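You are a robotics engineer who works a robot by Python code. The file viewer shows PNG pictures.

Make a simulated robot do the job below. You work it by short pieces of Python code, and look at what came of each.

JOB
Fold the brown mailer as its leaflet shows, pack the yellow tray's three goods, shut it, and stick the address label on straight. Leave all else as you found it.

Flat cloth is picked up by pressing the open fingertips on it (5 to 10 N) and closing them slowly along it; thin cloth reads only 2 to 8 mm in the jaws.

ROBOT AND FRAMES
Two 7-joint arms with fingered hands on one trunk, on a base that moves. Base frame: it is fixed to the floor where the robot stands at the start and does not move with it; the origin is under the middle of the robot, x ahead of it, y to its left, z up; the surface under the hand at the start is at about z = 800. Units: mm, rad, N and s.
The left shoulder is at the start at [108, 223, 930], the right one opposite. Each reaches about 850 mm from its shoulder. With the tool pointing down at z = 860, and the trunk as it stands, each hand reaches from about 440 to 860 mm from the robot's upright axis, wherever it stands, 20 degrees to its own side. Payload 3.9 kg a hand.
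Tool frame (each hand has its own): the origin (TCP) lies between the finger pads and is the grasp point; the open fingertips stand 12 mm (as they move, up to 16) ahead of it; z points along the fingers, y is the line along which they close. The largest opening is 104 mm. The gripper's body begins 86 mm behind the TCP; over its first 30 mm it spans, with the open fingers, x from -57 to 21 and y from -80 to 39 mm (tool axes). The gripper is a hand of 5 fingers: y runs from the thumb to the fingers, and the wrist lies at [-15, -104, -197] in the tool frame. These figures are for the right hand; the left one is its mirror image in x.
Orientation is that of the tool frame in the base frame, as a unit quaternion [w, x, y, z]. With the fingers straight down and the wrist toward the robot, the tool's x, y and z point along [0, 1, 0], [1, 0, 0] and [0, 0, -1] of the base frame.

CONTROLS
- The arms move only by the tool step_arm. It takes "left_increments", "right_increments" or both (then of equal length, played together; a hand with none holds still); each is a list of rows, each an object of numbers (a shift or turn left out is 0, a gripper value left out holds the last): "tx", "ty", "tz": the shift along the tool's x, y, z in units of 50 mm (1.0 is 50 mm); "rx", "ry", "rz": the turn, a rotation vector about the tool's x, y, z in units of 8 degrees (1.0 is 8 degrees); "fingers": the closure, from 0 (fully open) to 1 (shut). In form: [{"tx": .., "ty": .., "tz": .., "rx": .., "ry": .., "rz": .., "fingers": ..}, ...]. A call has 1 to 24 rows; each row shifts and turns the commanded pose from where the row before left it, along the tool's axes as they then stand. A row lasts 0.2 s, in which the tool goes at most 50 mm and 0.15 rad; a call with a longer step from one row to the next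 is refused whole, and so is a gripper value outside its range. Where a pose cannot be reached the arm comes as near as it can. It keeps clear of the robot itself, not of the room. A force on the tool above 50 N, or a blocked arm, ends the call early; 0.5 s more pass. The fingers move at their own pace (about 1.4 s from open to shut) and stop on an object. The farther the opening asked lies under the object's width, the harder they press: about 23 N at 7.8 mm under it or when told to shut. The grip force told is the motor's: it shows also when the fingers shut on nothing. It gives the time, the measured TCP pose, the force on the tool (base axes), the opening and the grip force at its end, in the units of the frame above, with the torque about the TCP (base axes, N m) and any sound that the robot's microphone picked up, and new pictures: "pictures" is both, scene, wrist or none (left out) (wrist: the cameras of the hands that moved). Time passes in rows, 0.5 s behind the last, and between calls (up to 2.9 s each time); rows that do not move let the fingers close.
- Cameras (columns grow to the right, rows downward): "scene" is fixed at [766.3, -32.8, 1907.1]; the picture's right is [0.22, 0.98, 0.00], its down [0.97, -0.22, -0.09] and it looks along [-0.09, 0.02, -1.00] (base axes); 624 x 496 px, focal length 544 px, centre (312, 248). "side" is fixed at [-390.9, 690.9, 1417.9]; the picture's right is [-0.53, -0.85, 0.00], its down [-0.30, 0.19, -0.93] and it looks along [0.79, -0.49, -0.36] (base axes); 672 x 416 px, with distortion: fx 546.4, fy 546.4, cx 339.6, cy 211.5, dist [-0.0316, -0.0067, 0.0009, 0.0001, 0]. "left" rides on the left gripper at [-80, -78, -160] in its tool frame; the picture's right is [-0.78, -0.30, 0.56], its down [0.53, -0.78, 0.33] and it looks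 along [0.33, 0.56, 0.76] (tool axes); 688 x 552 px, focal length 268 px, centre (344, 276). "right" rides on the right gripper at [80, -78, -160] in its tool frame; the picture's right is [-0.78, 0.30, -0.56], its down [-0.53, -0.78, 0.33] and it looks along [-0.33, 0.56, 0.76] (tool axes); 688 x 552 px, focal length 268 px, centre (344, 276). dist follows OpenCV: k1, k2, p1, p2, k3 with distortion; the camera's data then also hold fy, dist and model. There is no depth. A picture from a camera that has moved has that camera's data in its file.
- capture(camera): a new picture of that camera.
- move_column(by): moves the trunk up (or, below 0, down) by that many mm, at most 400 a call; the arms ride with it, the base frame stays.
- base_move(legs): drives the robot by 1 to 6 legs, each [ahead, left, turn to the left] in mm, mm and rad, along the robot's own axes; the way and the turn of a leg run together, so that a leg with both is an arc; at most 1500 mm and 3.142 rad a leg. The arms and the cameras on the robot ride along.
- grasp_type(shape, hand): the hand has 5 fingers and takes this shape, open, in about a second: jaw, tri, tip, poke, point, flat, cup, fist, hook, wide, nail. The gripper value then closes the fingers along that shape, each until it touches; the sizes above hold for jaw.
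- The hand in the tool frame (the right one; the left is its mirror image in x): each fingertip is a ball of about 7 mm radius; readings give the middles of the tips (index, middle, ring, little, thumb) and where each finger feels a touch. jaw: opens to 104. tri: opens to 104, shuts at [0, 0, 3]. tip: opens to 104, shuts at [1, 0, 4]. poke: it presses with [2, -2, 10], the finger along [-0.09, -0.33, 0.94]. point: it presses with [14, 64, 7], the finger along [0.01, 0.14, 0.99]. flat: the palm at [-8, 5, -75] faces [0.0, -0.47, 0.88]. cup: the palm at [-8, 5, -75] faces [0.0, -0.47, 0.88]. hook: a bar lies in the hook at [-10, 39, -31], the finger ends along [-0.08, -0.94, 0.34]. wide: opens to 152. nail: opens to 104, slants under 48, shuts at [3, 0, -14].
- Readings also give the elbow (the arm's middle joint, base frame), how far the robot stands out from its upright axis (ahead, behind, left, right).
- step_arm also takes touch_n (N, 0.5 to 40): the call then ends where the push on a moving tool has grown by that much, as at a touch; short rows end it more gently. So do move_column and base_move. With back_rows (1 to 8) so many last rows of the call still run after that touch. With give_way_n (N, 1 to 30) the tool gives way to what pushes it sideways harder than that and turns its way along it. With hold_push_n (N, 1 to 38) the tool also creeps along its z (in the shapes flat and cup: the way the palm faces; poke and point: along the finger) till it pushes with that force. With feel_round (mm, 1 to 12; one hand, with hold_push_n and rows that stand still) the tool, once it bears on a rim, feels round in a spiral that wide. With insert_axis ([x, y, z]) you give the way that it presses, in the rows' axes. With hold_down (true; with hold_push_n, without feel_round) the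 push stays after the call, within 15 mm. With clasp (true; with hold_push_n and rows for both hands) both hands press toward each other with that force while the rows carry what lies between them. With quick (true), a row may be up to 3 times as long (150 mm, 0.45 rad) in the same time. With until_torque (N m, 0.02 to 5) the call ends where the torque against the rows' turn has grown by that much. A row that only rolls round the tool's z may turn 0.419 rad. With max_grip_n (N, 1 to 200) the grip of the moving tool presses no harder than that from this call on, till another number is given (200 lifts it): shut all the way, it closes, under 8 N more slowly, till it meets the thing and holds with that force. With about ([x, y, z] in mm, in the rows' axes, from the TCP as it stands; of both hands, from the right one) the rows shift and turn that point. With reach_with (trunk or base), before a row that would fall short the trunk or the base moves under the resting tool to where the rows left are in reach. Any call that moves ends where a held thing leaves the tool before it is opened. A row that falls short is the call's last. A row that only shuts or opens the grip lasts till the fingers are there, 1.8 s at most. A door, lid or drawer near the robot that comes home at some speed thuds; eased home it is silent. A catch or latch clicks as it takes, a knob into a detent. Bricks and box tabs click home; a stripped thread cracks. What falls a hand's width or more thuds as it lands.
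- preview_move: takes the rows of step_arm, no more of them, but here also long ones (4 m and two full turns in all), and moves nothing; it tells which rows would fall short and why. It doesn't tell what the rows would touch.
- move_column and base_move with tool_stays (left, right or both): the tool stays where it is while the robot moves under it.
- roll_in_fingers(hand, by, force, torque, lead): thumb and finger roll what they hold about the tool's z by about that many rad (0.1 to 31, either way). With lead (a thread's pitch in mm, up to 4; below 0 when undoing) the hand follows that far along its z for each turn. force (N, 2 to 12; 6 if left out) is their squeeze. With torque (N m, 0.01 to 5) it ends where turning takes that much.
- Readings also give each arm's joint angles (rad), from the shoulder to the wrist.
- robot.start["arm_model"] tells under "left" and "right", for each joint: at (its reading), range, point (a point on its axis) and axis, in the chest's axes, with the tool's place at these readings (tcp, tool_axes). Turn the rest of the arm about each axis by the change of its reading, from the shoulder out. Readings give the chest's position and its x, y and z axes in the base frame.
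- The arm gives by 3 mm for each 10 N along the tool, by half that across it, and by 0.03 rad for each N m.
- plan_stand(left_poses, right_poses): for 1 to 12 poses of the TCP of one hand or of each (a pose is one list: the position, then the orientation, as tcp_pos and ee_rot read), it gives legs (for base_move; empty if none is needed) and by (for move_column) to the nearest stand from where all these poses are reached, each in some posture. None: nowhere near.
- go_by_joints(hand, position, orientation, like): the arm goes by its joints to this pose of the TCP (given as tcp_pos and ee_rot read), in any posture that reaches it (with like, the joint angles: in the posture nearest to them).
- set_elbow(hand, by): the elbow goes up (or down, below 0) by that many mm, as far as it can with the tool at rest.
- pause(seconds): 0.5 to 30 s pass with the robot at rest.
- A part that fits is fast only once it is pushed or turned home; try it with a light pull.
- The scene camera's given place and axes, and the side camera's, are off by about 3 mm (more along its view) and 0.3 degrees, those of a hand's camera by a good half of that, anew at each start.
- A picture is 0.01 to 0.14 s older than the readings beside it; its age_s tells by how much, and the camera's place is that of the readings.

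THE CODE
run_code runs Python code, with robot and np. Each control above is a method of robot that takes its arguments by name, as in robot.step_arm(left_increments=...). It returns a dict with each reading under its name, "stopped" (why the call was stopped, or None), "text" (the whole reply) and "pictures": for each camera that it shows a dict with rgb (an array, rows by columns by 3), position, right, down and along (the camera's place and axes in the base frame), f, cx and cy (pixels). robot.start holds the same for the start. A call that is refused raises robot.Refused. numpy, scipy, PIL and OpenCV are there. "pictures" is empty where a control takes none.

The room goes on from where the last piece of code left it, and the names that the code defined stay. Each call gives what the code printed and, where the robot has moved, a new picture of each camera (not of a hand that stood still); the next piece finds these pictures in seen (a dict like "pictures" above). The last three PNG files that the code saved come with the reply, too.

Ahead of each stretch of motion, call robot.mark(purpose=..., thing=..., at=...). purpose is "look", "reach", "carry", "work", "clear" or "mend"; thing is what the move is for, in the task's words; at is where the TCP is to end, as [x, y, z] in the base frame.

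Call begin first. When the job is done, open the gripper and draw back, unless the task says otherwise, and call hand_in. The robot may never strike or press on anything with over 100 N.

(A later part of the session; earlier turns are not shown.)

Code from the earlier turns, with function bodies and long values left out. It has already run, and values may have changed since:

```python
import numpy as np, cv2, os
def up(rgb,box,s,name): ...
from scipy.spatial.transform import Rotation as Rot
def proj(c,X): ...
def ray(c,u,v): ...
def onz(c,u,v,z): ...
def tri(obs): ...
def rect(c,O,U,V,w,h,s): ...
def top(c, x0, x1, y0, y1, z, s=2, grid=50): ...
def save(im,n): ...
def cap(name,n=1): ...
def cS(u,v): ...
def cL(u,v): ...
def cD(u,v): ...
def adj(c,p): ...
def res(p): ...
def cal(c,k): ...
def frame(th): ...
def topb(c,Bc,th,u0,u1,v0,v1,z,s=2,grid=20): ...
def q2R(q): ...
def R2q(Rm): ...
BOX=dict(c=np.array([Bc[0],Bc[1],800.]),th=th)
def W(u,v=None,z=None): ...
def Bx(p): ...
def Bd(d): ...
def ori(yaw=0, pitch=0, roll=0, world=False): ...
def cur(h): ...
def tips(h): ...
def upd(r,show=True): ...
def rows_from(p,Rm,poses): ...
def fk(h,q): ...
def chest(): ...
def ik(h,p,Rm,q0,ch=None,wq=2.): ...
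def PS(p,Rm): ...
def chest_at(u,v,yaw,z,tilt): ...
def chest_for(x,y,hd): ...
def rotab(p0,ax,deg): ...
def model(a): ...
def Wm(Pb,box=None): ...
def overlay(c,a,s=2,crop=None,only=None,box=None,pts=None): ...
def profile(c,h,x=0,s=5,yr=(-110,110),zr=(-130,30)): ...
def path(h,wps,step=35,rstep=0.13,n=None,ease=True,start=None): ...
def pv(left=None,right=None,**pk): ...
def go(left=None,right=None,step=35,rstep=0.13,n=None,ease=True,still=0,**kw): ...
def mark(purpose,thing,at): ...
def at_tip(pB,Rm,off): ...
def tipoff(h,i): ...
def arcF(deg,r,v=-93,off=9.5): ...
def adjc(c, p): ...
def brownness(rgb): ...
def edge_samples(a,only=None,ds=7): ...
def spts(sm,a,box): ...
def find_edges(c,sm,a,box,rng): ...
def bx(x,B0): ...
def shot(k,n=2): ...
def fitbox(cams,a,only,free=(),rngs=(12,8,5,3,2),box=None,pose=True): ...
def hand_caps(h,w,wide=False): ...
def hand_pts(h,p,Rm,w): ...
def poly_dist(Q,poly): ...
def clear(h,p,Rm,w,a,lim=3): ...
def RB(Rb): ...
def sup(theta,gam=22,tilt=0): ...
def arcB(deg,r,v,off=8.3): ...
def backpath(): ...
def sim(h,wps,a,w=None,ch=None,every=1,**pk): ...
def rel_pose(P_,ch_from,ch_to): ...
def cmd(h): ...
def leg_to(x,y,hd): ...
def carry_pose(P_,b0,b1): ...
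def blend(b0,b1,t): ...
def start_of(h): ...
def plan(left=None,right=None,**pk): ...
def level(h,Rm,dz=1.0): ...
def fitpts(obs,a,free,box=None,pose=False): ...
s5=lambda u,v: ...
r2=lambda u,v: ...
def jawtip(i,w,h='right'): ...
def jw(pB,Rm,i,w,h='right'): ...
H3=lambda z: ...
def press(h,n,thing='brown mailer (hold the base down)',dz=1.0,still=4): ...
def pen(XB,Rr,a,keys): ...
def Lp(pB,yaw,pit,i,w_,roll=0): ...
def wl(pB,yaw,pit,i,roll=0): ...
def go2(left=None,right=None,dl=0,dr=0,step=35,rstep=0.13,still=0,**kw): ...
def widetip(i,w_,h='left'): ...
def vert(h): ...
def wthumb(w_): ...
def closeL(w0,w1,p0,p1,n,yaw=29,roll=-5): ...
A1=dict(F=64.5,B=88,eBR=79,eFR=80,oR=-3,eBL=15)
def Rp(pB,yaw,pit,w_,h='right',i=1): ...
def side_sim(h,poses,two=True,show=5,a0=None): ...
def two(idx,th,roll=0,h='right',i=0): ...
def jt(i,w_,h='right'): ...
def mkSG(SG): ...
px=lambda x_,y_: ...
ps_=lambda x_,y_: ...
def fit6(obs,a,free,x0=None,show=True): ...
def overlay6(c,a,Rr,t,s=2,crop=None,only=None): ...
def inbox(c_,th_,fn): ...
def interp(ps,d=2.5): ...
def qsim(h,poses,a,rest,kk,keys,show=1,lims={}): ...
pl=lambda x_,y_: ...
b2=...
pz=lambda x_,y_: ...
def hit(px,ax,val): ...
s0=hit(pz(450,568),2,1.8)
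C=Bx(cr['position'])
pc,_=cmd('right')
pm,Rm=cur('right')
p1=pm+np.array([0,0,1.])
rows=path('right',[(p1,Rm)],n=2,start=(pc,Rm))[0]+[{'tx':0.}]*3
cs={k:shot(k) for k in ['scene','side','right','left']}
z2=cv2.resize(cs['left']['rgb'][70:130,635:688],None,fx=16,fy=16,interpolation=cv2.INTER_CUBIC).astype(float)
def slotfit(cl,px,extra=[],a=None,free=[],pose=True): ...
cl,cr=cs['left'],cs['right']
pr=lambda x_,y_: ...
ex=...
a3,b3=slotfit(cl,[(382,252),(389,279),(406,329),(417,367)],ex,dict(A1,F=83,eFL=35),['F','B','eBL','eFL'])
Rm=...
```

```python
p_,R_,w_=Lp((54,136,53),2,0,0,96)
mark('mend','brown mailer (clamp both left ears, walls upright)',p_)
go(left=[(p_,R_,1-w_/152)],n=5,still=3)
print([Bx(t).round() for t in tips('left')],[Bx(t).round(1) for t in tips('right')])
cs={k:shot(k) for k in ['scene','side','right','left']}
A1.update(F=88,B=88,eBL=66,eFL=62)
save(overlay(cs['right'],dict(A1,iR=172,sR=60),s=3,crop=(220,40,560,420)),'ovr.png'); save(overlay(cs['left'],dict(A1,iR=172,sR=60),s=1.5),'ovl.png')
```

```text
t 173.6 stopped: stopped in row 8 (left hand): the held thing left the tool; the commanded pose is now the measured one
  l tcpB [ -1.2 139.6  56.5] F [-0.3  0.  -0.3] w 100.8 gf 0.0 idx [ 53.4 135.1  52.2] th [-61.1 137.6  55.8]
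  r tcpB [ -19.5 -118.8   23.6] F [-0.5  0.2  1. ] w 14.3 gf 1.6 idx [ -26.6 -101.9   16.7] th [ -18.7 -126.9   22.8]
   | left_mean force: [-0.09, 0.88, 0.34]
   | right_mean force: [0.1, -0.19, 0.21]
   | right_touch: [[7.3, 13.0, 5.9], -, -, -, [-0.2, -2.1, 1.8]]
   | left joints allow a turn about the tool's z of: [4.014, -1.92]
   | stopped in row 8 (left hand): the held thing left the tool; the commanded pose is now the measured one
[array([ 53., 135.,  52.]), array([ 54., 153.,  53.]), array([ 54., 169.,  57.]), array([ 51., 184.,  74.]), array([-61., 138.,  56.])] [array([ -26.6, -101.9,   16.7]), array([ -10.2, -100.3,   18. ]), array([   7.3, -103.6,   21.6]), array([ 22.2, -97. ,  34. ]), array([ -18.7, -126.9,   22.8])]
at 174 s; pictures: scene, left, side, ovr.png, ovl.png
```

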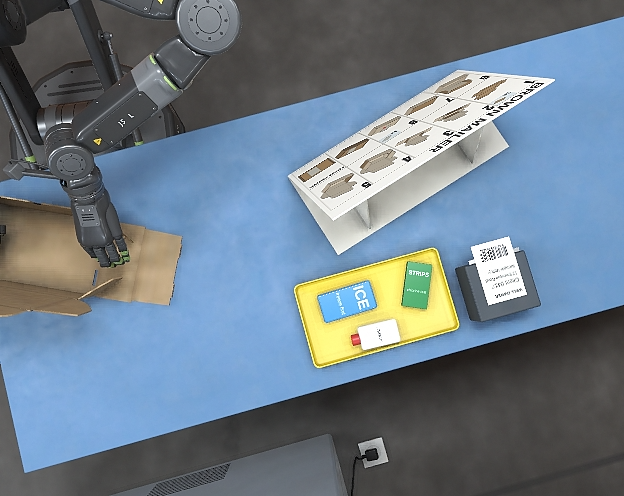

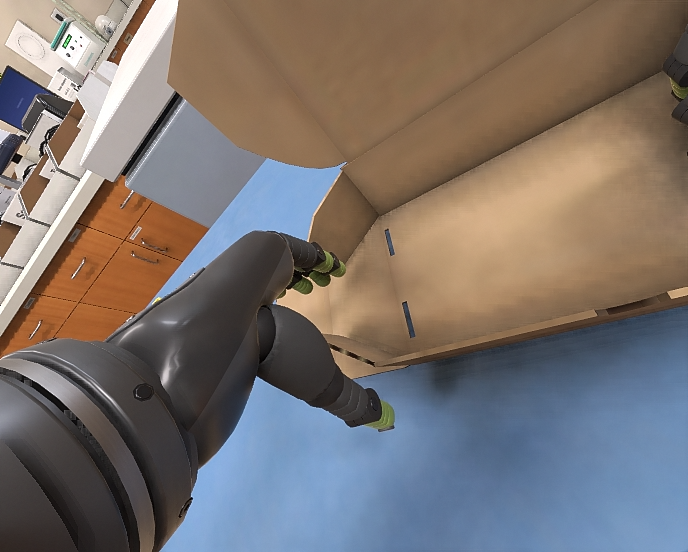

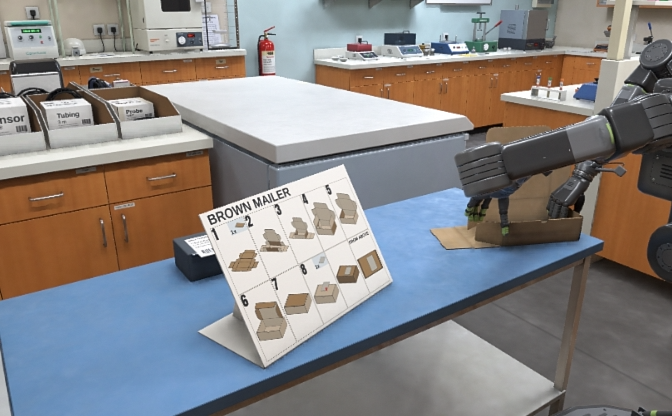

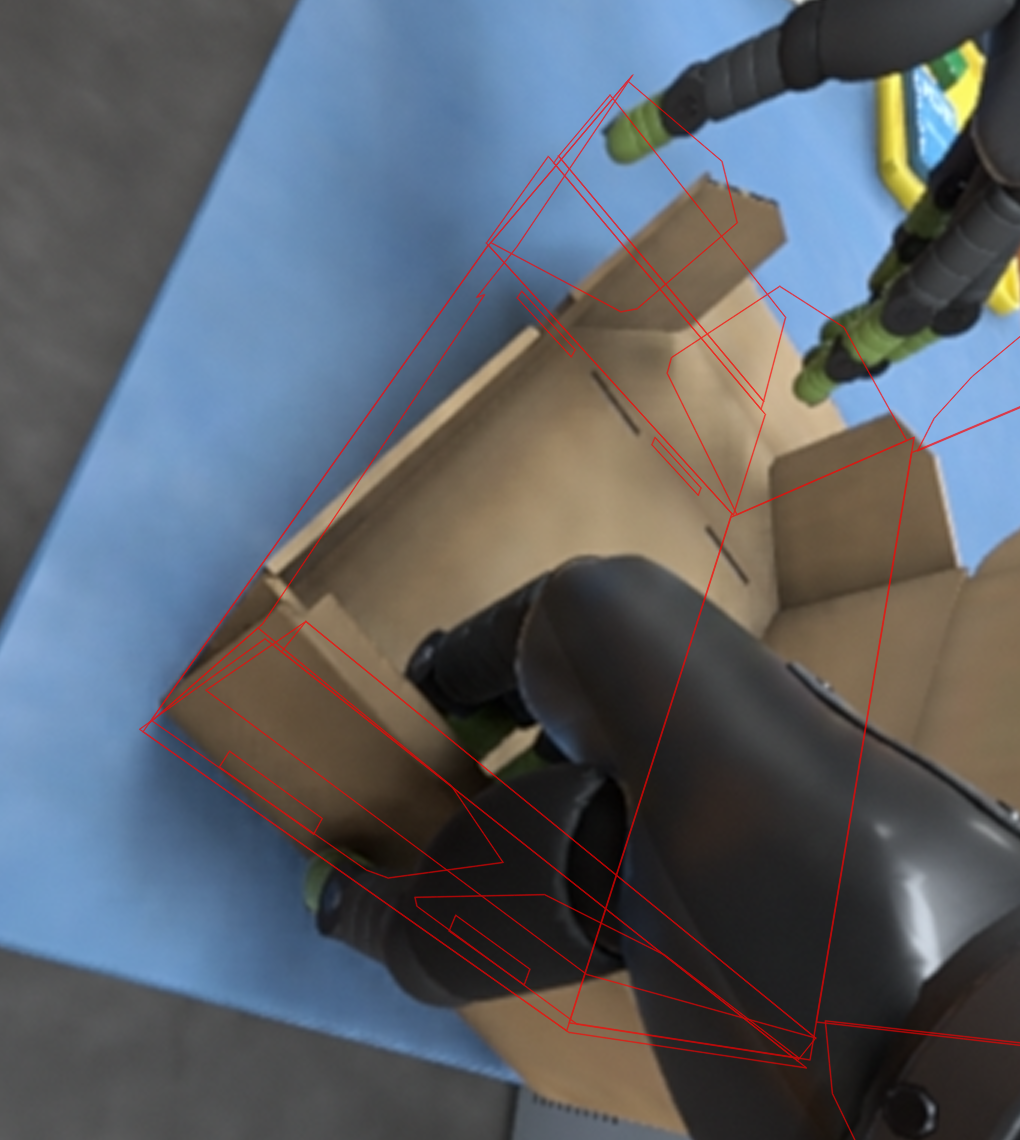

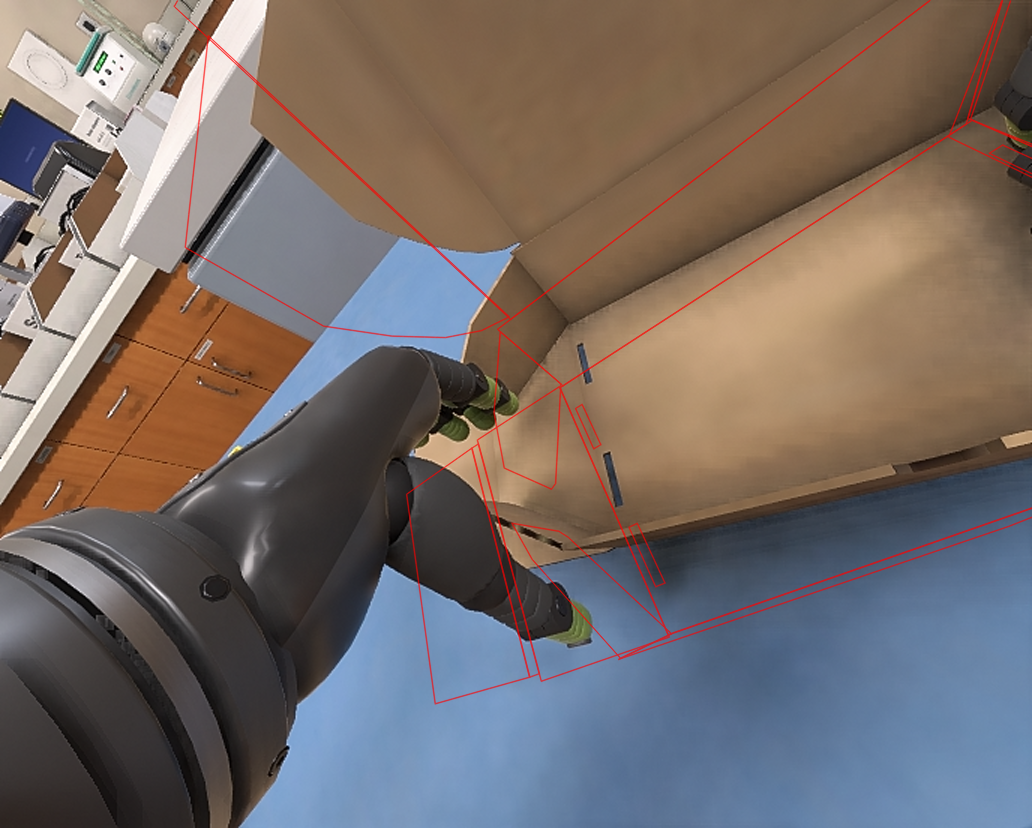

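```python
cl,cr=cs['left'],cs['right']; pr=lambda x_,y_:np.array([220+x_/3,40+y_/3]); pl=lambda x_,y_:np.array([x_/1.5,y_/1.5])
ex=[(cl,'base',(76.5,116),pl(567,324)),(cl,'lid',(150,106.5),pl(522,244)),(cl,'eBL',(131.6,187.5),pl(463,360)),(cl,'F',(-149.5,115.5),pl(563,547)),
 (cr,'base',(-77.5,-119),pr(161,703)),(cr,'base',(-56,111.5),pr(594,372)),(cr,'base',(-25,111.5),pr(638,434)),(cr,'base',(25,111.5),pr(708,528)),(cr,'base',(56,111.5),pr(747,582)),(cr,'eBL',(131.6,187.5),pr(893,413)),(cr,'F',(-149.5,-115.5),pr(266,573)),(cr,'lid',(150,106.5),pr(968,577)),(cr,'eFL',(-131.6,187.5),pr(787,240)),(cr,'oR',(-77.5,-192),pr(278,608))]
a3,b3=slotfit(cl,[pl(581,344),pl(589,383),pl(607,452),pl(619,506)],ex,dict(A1,F=83,B=83,eFL=35,eBL=35),['F','B','eBL','eFL','oR'])
BOX['c']=b3['c'].copy(); BOX['th']=b3['th']; A1.update({k:a3[k] for k in('F','B','eBL','eFL','oR')})
def state():
    for h_ in('left','right'):
        p_,Rm=cur(h_); y_=Bd(Rm[:,1]); x_=Bd(Rm[:,0]); print(h_,'tcp',Bx(p_).round(1),'yaw',np.degrees(np.arctan2(y_[1],y_[0])).round(1),'pitch',np.degrees(np.arcsin(y_[2])).round(1),'roll',np.degrees(np.arcsin(x_[2])).round(1),[Bx(t).round() for t in tips(h_)])
state()
save(overlay(cs['right'],dict(A1,iR=172,sR=60),s=3,crop=(220,40,560,420)),'ovr.png'); save(overlay(cs['scene'],dict(A1,iR=172,sR=60),s=4,crop=(0,150,220,340)),'ovs.png')
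```

```text
{'F': 84.8, 'B': 85.0, 'eBR': 90.0, 'eFR': 90.0, 'oR': 87.3, 'eBL': 41.6, 'iR': 168.0, 'eFL': 30.7, 'sR': 50.0} [ 552.  -532.8  800.4] -22.27 [ 0.3  0.4  1.3 -0.2  1.   1.4  1.6 -0.   2.1  0.3  1.5 -0.3 -1.   6.3
 -1.2  0.1 -0.6 -0.3  0.1  0.3  0.3  0.2 -0.2  0.4  0.3  1.   0.4 -1.
  3.7 -1.5  0.2  0.5  1.8 -0.4  0.9  1. ]
left tcp [-49.3 139.9  56.5] yaw 12.6 pitch -0.1 roll 0.1 [array([  5., 146.,  52.]), array([  2., 163.,  53.]), array([ -1., 179.,  57.]), array([ -6., 194.,  74.]), array([-108.,  127.,   56.])]
right tcp [ -18.8 -117.3   23.6] yaw 104.9 pitch -7.7 roll -0.3 [array([ -29., -102.,   17.]), array([-13., -97.,  18.]), array([  5., -97.,  22.]), array([ 18., -88.,  34.]), array([ -16., -125.,   23.])]
at 174 s; pictures: ovr.png, ovs.png
```

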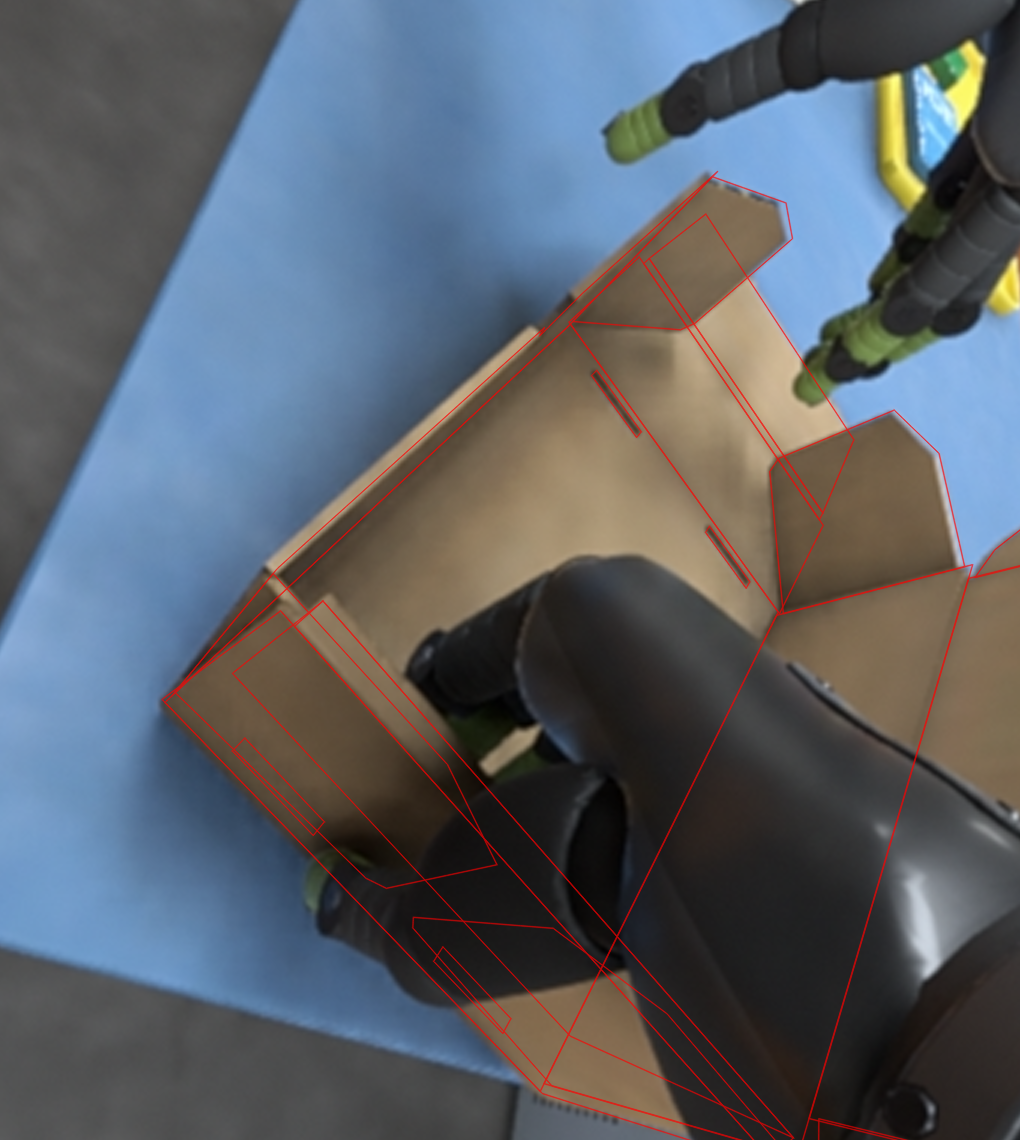

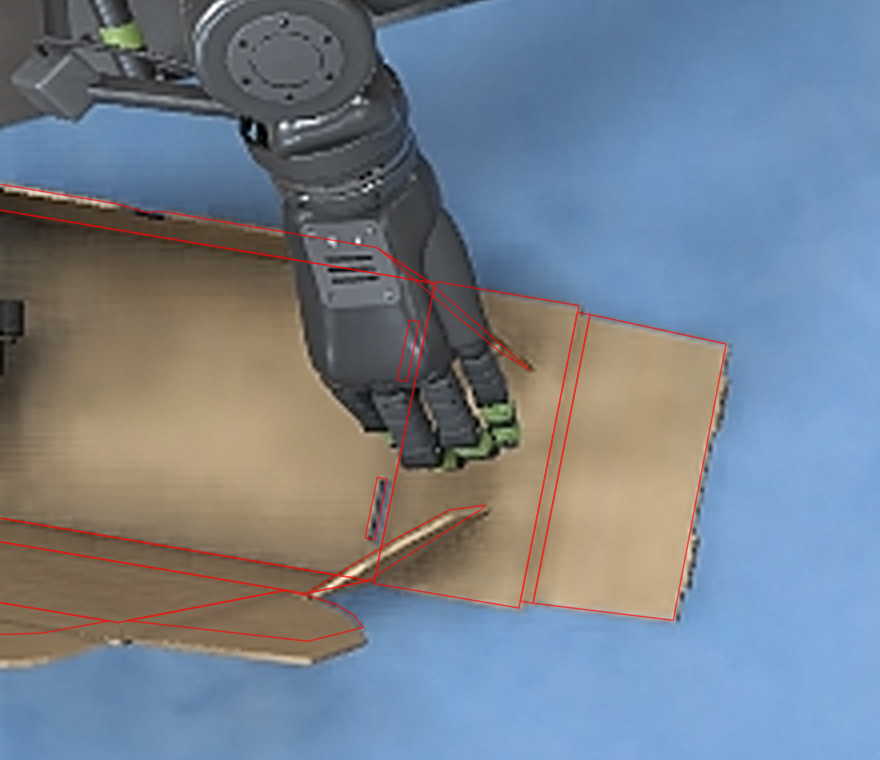

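```python
p1=W(-19,-116.5,27); R1=ori(90,4)
mark('mend','brown mailer (press the right inner wall against the ears)',p1)
go(right=[(p1,R1)],n=4)
upd(robot.step_arm(right_increments=[{'fingers':1.0}]+[{'tx':0.}]*3,max_grip_n=200))
state()
cs={k:shot(k) for k in ['scene','side','right','left']}
save(overlay(cs['right'],dict(A1,iR=178,sR=65,oR=90),s=3,crop=(220,40,560,420)),'ovr.png'); save(overlay(cs['scene'],dict(A1,iR=172,sR=60),s=4,crop=(0,150,220,340)),'ovs.png')
```

```text
t 175.6 stopped: None
  l tcpB [-49.4 139.9  56.6] F [-0.4  0.2  0.4] w 94.0 gf 0.1 idx [  5.7 146.2  53.2] th [-103.9  127.4   54.6]
  r tcpB [ -18.7 -118.1   26.3] F [ 0.2 -0.2  0.6] w 12.9 gf 1.6 idx [-24.7 -99.8  23.1] th [ -18.1 -126.5   22.4]
   | right_touch: [[6.4, 10.7, 3.8], -, [-26.6, 9.3, -0.4], -, [-0.3, -1.7, 2.8]]
   | right joints allow a turn about the tool's z of: [2.618, -0.175]
t 176.7 stopped: None
  l tcpB [-49.4 139.8  56.6] F [-0.5 -0.6 -0.2] w 94.0 gf 0.0 idx [  5.7 146.1  53.2] th [-103.9  127.3   54.6]
  r tcpB [ -18.7 -118.3   26.3] F [ 1.2  0.  -0.1] w 11.4 gf 23.1 idx [ -25.6 -101.    23.5] th [ -18.9 -120.4   24.9]
   | left_mean force: [-0.04, -0.13, 0.07]
   | right_mean force: [0.08, -0.02, -0.1]
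   | right_touch: [[6.1, 11.1, 2.8], [-10.0, 9.9, 2.6], [-27.0, 8.8, -0.6], -, [-0.3, 2.1, 2.1]]
   | right joints allow a turn about the tool's z of: [2.618, -0.175]
left tcp [-49.4 139.8  56.6] yaw 12.6 pitch -0.1 roll 0.1 [array([  6., 146.,  53.]), array([  2., 163.,  53.]), array([ -1., 179.,  57.]), array([ -6., 194.,  74.]), array([-104.,  127.,   55.])]
right tcp [ -18.7 -118.3   26.3] yaw 90.2 pitch 4.2 roll 0.2 [array([ -26., -101.,   23.]), array([  -8., -103.,   25.]), array([   9., -104.,   27.]), array([  23., -102.,   41.]), array([ -19., -120.,   25.])]
at 177 s; pictures: scene, right, left, side, ovr.png, ovs.png
```

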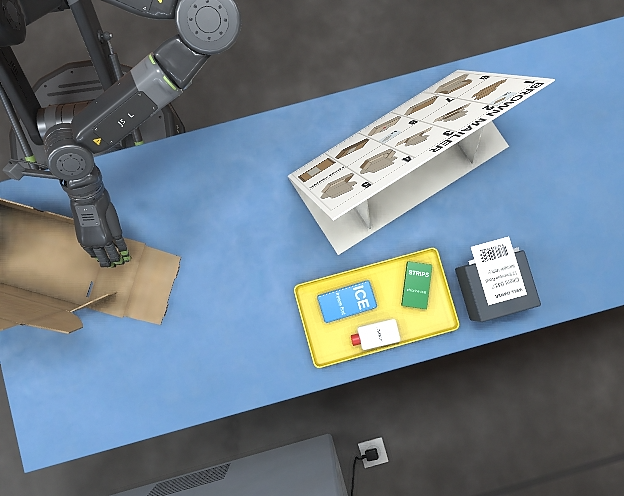

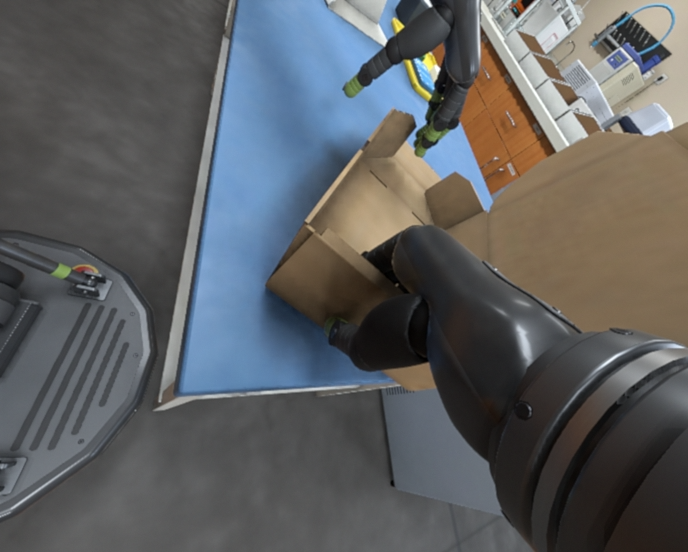

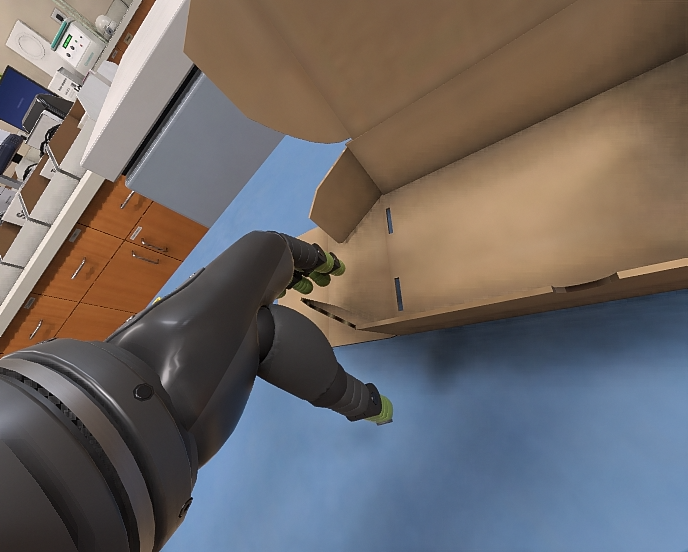

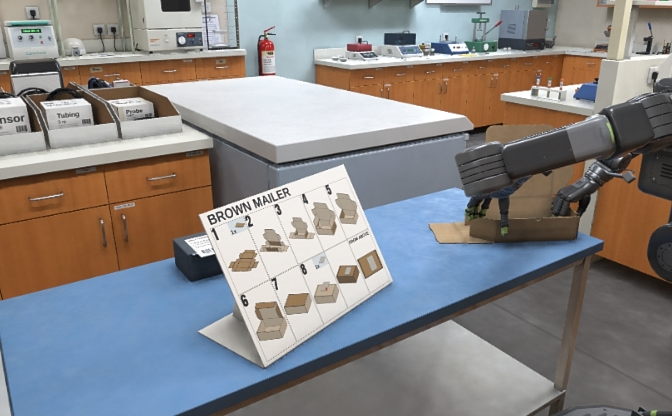

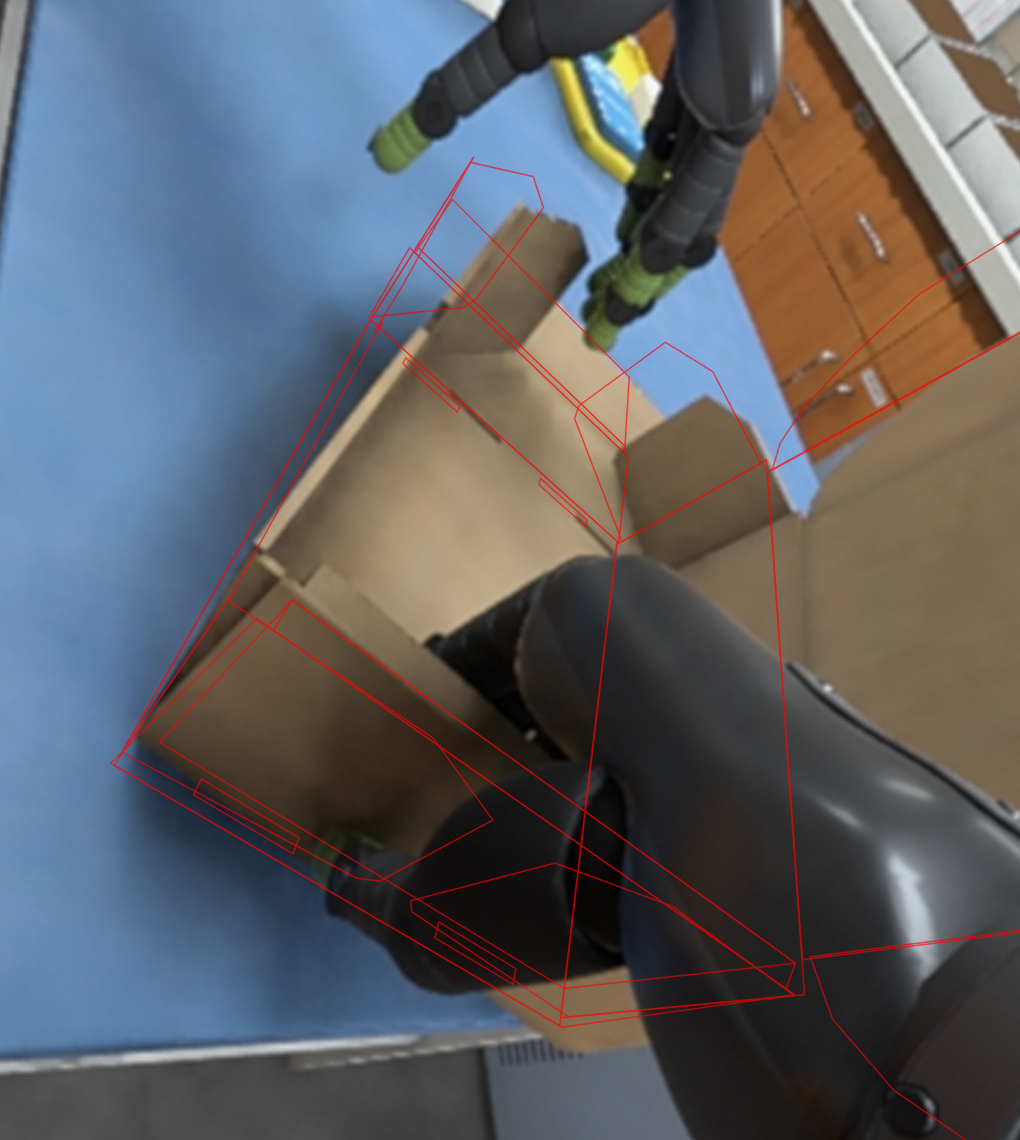

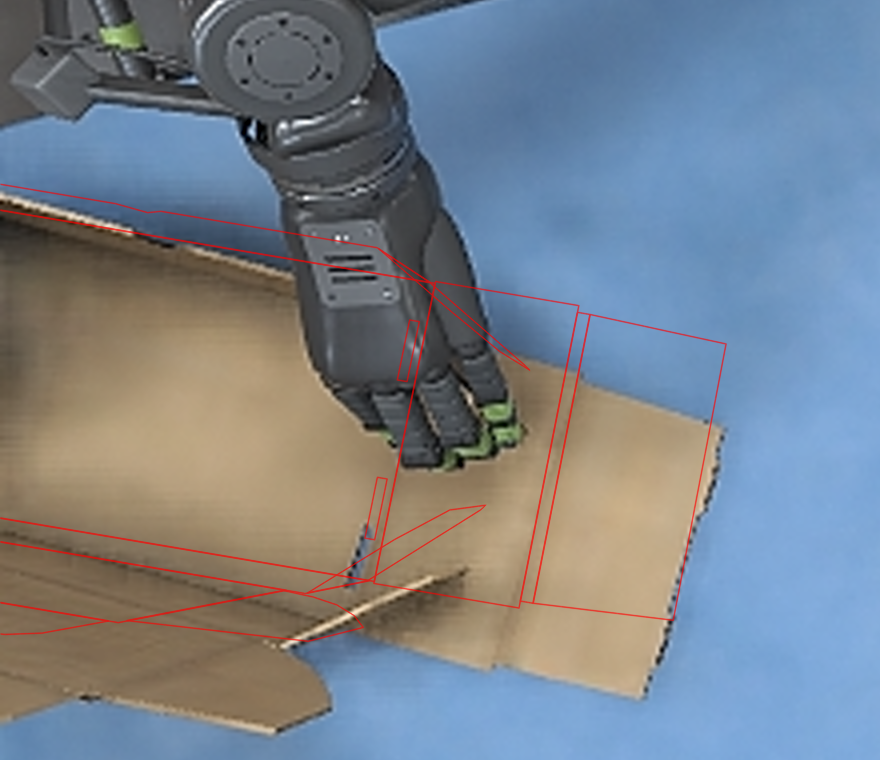

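```python
cl,cr=cs['left'],cs['right']; pr=lambda x_,y_:np.array([220+x_/3,40+y_/3]); N_=lambda x_,y_:np.array([x_,y_],float)
ex=[(cl,'base',(56,111.5),N_(388,208)),(cl,'base',(25,111.5),N_(391,234)),(cl,'base',(-25,111.5),N_(397,277)),(cl,'base',(-56,111.5),N_(401,310)),(cl,'base',(76.5,116),N_(382,194)),(cl,'lid',(150,106.5),N_(353,138)),(cl,'eBL',(131.6,187.5),N_(309,217)),(cl,'F',(-149.5,115.5),N_(357,327)),(cl,'eFL',(-131.6,187.5),N_(302,299)),
 (cr,'base',(-77.5,-119),pr(136,740)),(cr,'base',(-56,111.5),pr(451,393)),(cr,'base',(-25,111.5),pr(500,441)),(cr,'eBL',(131.6,187.5),pr(707,396)),(cr,'F',(-149.5,-115.5),pr(257,545)),(cr,'lid',(150,106.5),pr(807,518)),(cr,'eFL',(-131.6,187.5),pr(588,258)),(cr,'oR',(-77.5,-192),pr(283,581))]
a6,R6,t6=fit6(ex,dict(A1,oR=90),['F','B','eBL','eFL','oR'])
yw=Rot.from_matrix(R6).as_rotvec()[2]; BOX['c']=W(t6[0],t6[1],0); BOX['th']+=yw; A1.update({k:a6[k] for k in('F','B','eBL','eFL')}); A1.update(oR=90,iR=180,sR=65)
print(BOX['c'],np.degrees(BOX['th'])); state()
save(overlay(cs['right'],A1,s=3,crop=(220,40,560,420)),'ovr.png'); save(overlay(cs['scene'],A1,s=4,crop=(0,150,220,340)),'ovs.png')
for yaw,pit in[(-10,8),(-20,8),(0,8)]:
    pe,Re,_=Lp((-60,-112.5,88),yaw,pit,0,152)
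    LW=[(W(-70,130,115),ori(10,3),.2),(W(-120,20,110),ori(yaw/2,pit),0),(pe+[0,0,15],Re,0),(pe,Re,0)]
    o=plan(left=LW); r=robot.preview_move(left_increments=o['left'][0]); print(yaw,len(o['left'][0]),r['text'].split('\n')[0])
```

```text
t [14.   0.   1.5] rot [-1.  -0.9 -6.1] {'F': 83.8, 'B': 84.6, 'eBL': 41.2, 'eFL': 30.5, 'oR': 88.9} [ 0.2 -0.3  0.5 -1.5  0.5  0.9  0.7 -0.   0.5  0.1 -0.1  0.  -0.4  1.1
 -1.4  1.9 -1.1  0.2 -0.3 -0.7 -0.   1.4  0.4  1.7  0.8 -0.7  0.4  0.9
 -0.1  0.5  1.2  0.3 -0.1 -0. ]
[ 564.99052804 -538.01220403  800.4       ] -28.397263196102926
left tcp [-77.9 132.2  56.6] yaw 18.7 pitch -0.1 roll 0.1 [array([-24., 144.,  53.]), array([-30., 161.,  53.]), array([-34., 176.,  57.]), array([-41., 190.,  74.]), array([-131.,  114.,   55.])]
right tcp [ -19.9 -121.1   26.3] yaw 96.4 pitch 4.2 roll 0.2 [array([ -29., -105.,   23.]), array([ -11., -105.,   25.]), array([   6., -104.,   27.]), array([  20., -100.,   41.]), array([ -20., -123.,   25.])]
-10 10 left hand would fall short: row 6, 7, 8 (row 6: joint 4 at its end (1 is at the shoulder); short by 29.0 mm and 0.052 rad; the last pose is in reach with the trunk moved by 50.0 mm; with reach_with the robot looks for a place from which the rows are in reach)
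-20 10 left hand would fall short: row 6, 7 (row 6: joint 4 at its end (1 is at the shoulder); short by 10.0 mm and 0.017 rad; another posture of the arm reaches the last pose; with reach_with the robot looks for a place from which the rows are in reach)
0 11 left hand would fall short: row 6, 7, 8, 9 (row 6: joint 4 at its end (1 is at the shoulder); short by 27.0 mm and 0.035 rad; the last pose is in reach with the trunk moved by 50.0 mm; with reach_with the robot looks for a place from which the rows are in reach)
at 177 s; pictures: scene, side, ovr.png, ovs.png
```

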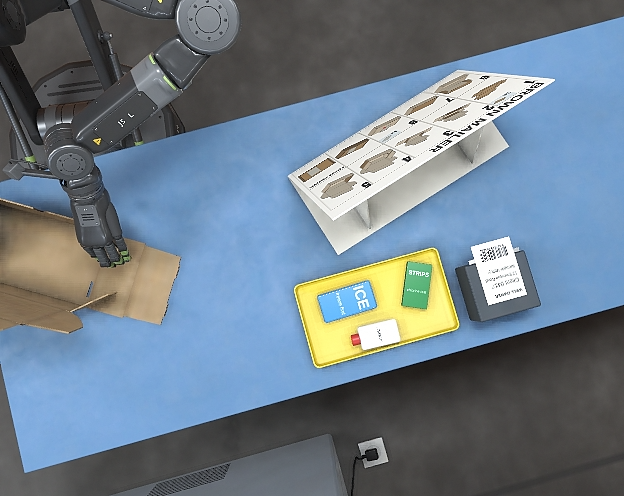

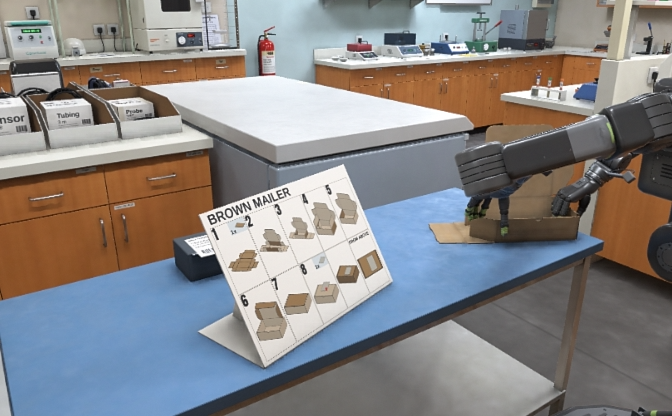

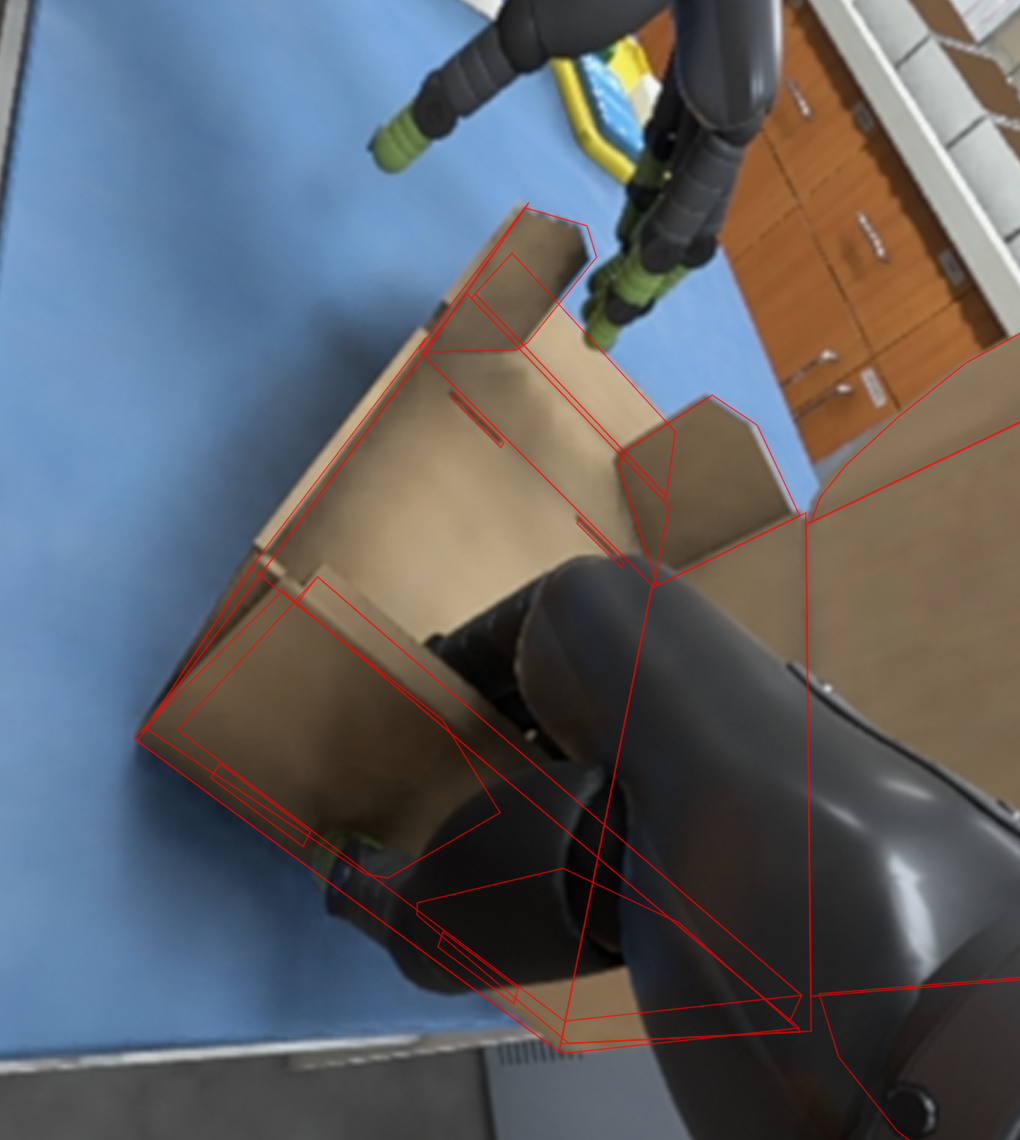

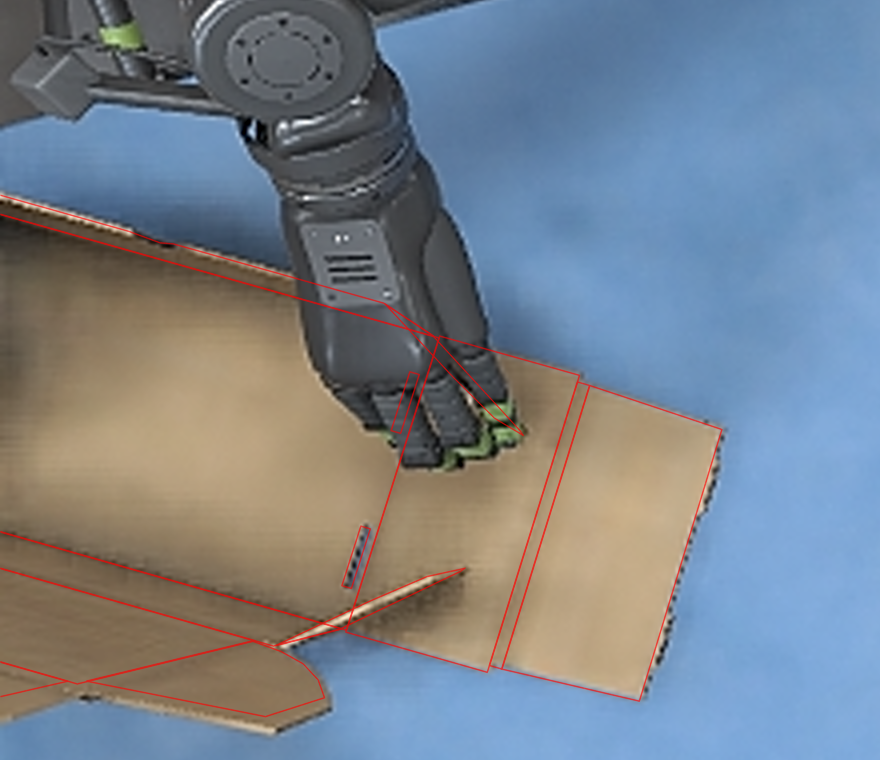

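```python
def gap(pl_,Rl_,wl_,pr_,Rr_,wr_):
    N1,X1,r1=hand_pts('left',pl_,Rl_,wl_); N2,X2,r2_=hand_pts('right',pr_,Rr_,wr_)
    D_=np.linalg.norm(X1[:,None]-X2[None],axis=2)-r1[:,None]-r2_[None]; i,j=np.unravel_index(D_.argmin(),D_.shape); return round(D_[i,j],1),N1[i],N2[j]
for yaw,pit in[(0,0),(-8,0),(-8,8)]:
    pe,Re,_=Lp((-62,-112.5,88),yaw,pit,0,104)
    LW=[(W(-62,130,108),ori(12,2),.36),(W(-55,30,112),ori(yaw-5,pit+4),.33),(pe+(W(0,15,18)-W(0,0,0)),Re,1-104/152),(pe,Re,1-104/152)]
    o=plan(left=LW); r=robot.preview_move(left_increments=o['left'][0]); print(yaw,pit,len(o['left'][0]),r['text'].split('\n')[0])
    print([gap(p_,R_,104,*cur('right'),12) for p_,R_,_ in interp([(a_,b_,104) for a_,b_,_ in LW],25)][-8:])
```

```text
0 0 11 left hand would fall short: row 9 (row 9: joint 4 at its end (1 is at the shoulder); short by 11.0 mm and 0.0 rad; another posture of the arm reaches the last pose; with reach_with the robot looks for a place from which the rows are in reach)
[(np.float64(96.7), 'idx', 'ringP'), (np.float64(73.4), 'idx', 'midP'), (np.float64(51.2), 'idx', 'midP'), (np.float64(31.1), 'idx', 'idxP'), (np.float64(15.0), 'idx', 'idxP'), (np.float64(11.6), 'idx', 'palm'), (np.float64(12.2), 'idx', 'palm'), (np.float64(14.4), 'idx', 'palm')]
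-8 0 11 left hand would fall short: row 10 (row 10: joint 4 at its end (1 is at the shoulder); short by 18.0 mm and 0.017 rad; another posture of the arm reaches the last pose; with reach_with the robot looks for a place from which the rows are in reach)
[(np.float64(88.8), 'idx', 'ringP'), (np.float64(67.0), 'idx', 'midP'), (np.float64(46.7), 'idx', 'midP'), (np.float64(28.1), 'idx', 'idxP'), (np.float64(14.1), 'idx', 'idxP'), (np.float64(11.6), 'idx', 'palm'), (np.float64(12.2), 'idx', 'palm'), (np.float64(12.3), 'mid', 'palm')]
-8 8 11 left hand would fall short: row 9, 10 (row 9: joint 4 at its end (1 is at the shoulder); short by 25.0 mm and 0.017 rad; the last pose is in reach with the trunk moved by 50.0 mm; with reach_with the robot looks for a place from which the rows are in reach)
[(np.float64(89.6), 'idx', 'ringP'), (np.float64(67.4), 'idx', 'midP'), (np.float64(47.2), 'idx', 'midP'), (np.float64(28.5), 'idx', 'idxP'), (np.float64(14.2), 'idx', 'palm'), (np.float64(11.6), 'idx', 'palm'), (np.float64(13.2), 'idx', 'palm'), (np.float64(13.8), 'mid', 'idxP')]
at 177 s; pictures: scene, side
```

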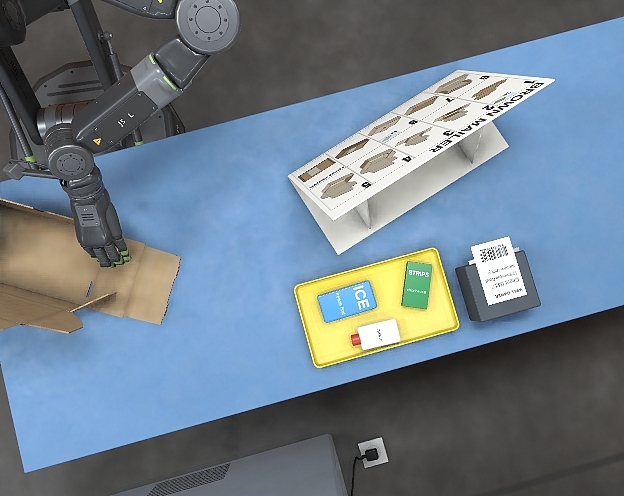

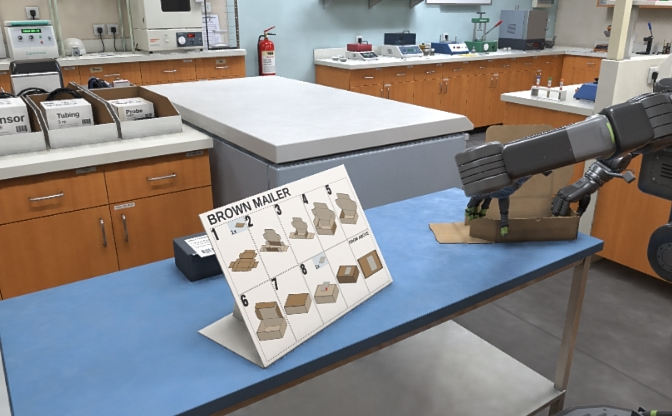

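```python
mark('reach','brown mailer (top of the right wall)',cur('left')[0]+[0,0,65])
upd(robot.move_column(by=65,tool_stays='right')); state()
for yaw,pit in[(0,0),(-8,0),(5,-5)]:
    pe,Re,_=Lp((-62,-112.5,88),yaw,pit,0,104)
    LW=[(W(-62,30,116),ori(yaw,pit),.33),(pe+(W(0,15,16)-W(0,0,0)),Re,1-104/152),(pe,Re,1-104/152)]
    o=plan(left=LW); r=robot.preview_move(left_increments=o['left'][0]); print(yaw,pit,len(o['left'][0]),r['text'].split('\n')[0])
cs={k:shot(k) for k in ['scene','right','left']}
save(overlay(cs['right'],A1,s=3,crop=(220,40,560,420)),'ovr.png')
```

```text
t 178.5 stopped: None
  l tcpB [-78.7 132.  121.7] F [ 0.7 -0.2  0.7] w 94.0 gf 0.0 idx [-24.6 144.1 118.3] th [-131.6  113.7  119.7]
  r tcpB [ -21.5 -120.    26.2] F [ 0.4  0.5 -0.4] w 11.8 gf 23.0 idx [ -28.5 -103.9   24.3] th [ -21.5 -122.2   24.8]
   | right_touch: [[6.4, 12.1, 3.4], [-9.4, 10.1, 1.9], [-27.0, 7.9, 0.0], -, [0.6, 2.5, 2.7]]
left tcp [-78.7 132.  121.7] yaw 18.7 pitch -0.1 roll 0.1 [array([-25., 144., 118.]), array([-30., 161., 118.]), array([-35., 176., 122.]), array([-41., 190., 139.]), array([-132.,  114.,  120.])]
right tcp [ -21.5 -120.    26.2] yaw 96.4 pitch 4.2 roll 0.2 [array([ -29., -104.,   24.]), array([ -13., -104.,   25.]), array([   4., -103.,   27.]), array([ 18., -99.,  40.]), array([ -21., -122.,   25.])]
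0 0 9 every row is in reach
-8 0 9 every row is in reach
5 -5 9 every row is in reach
at 178 s; pictures: scene, left, side, ovr.png
```

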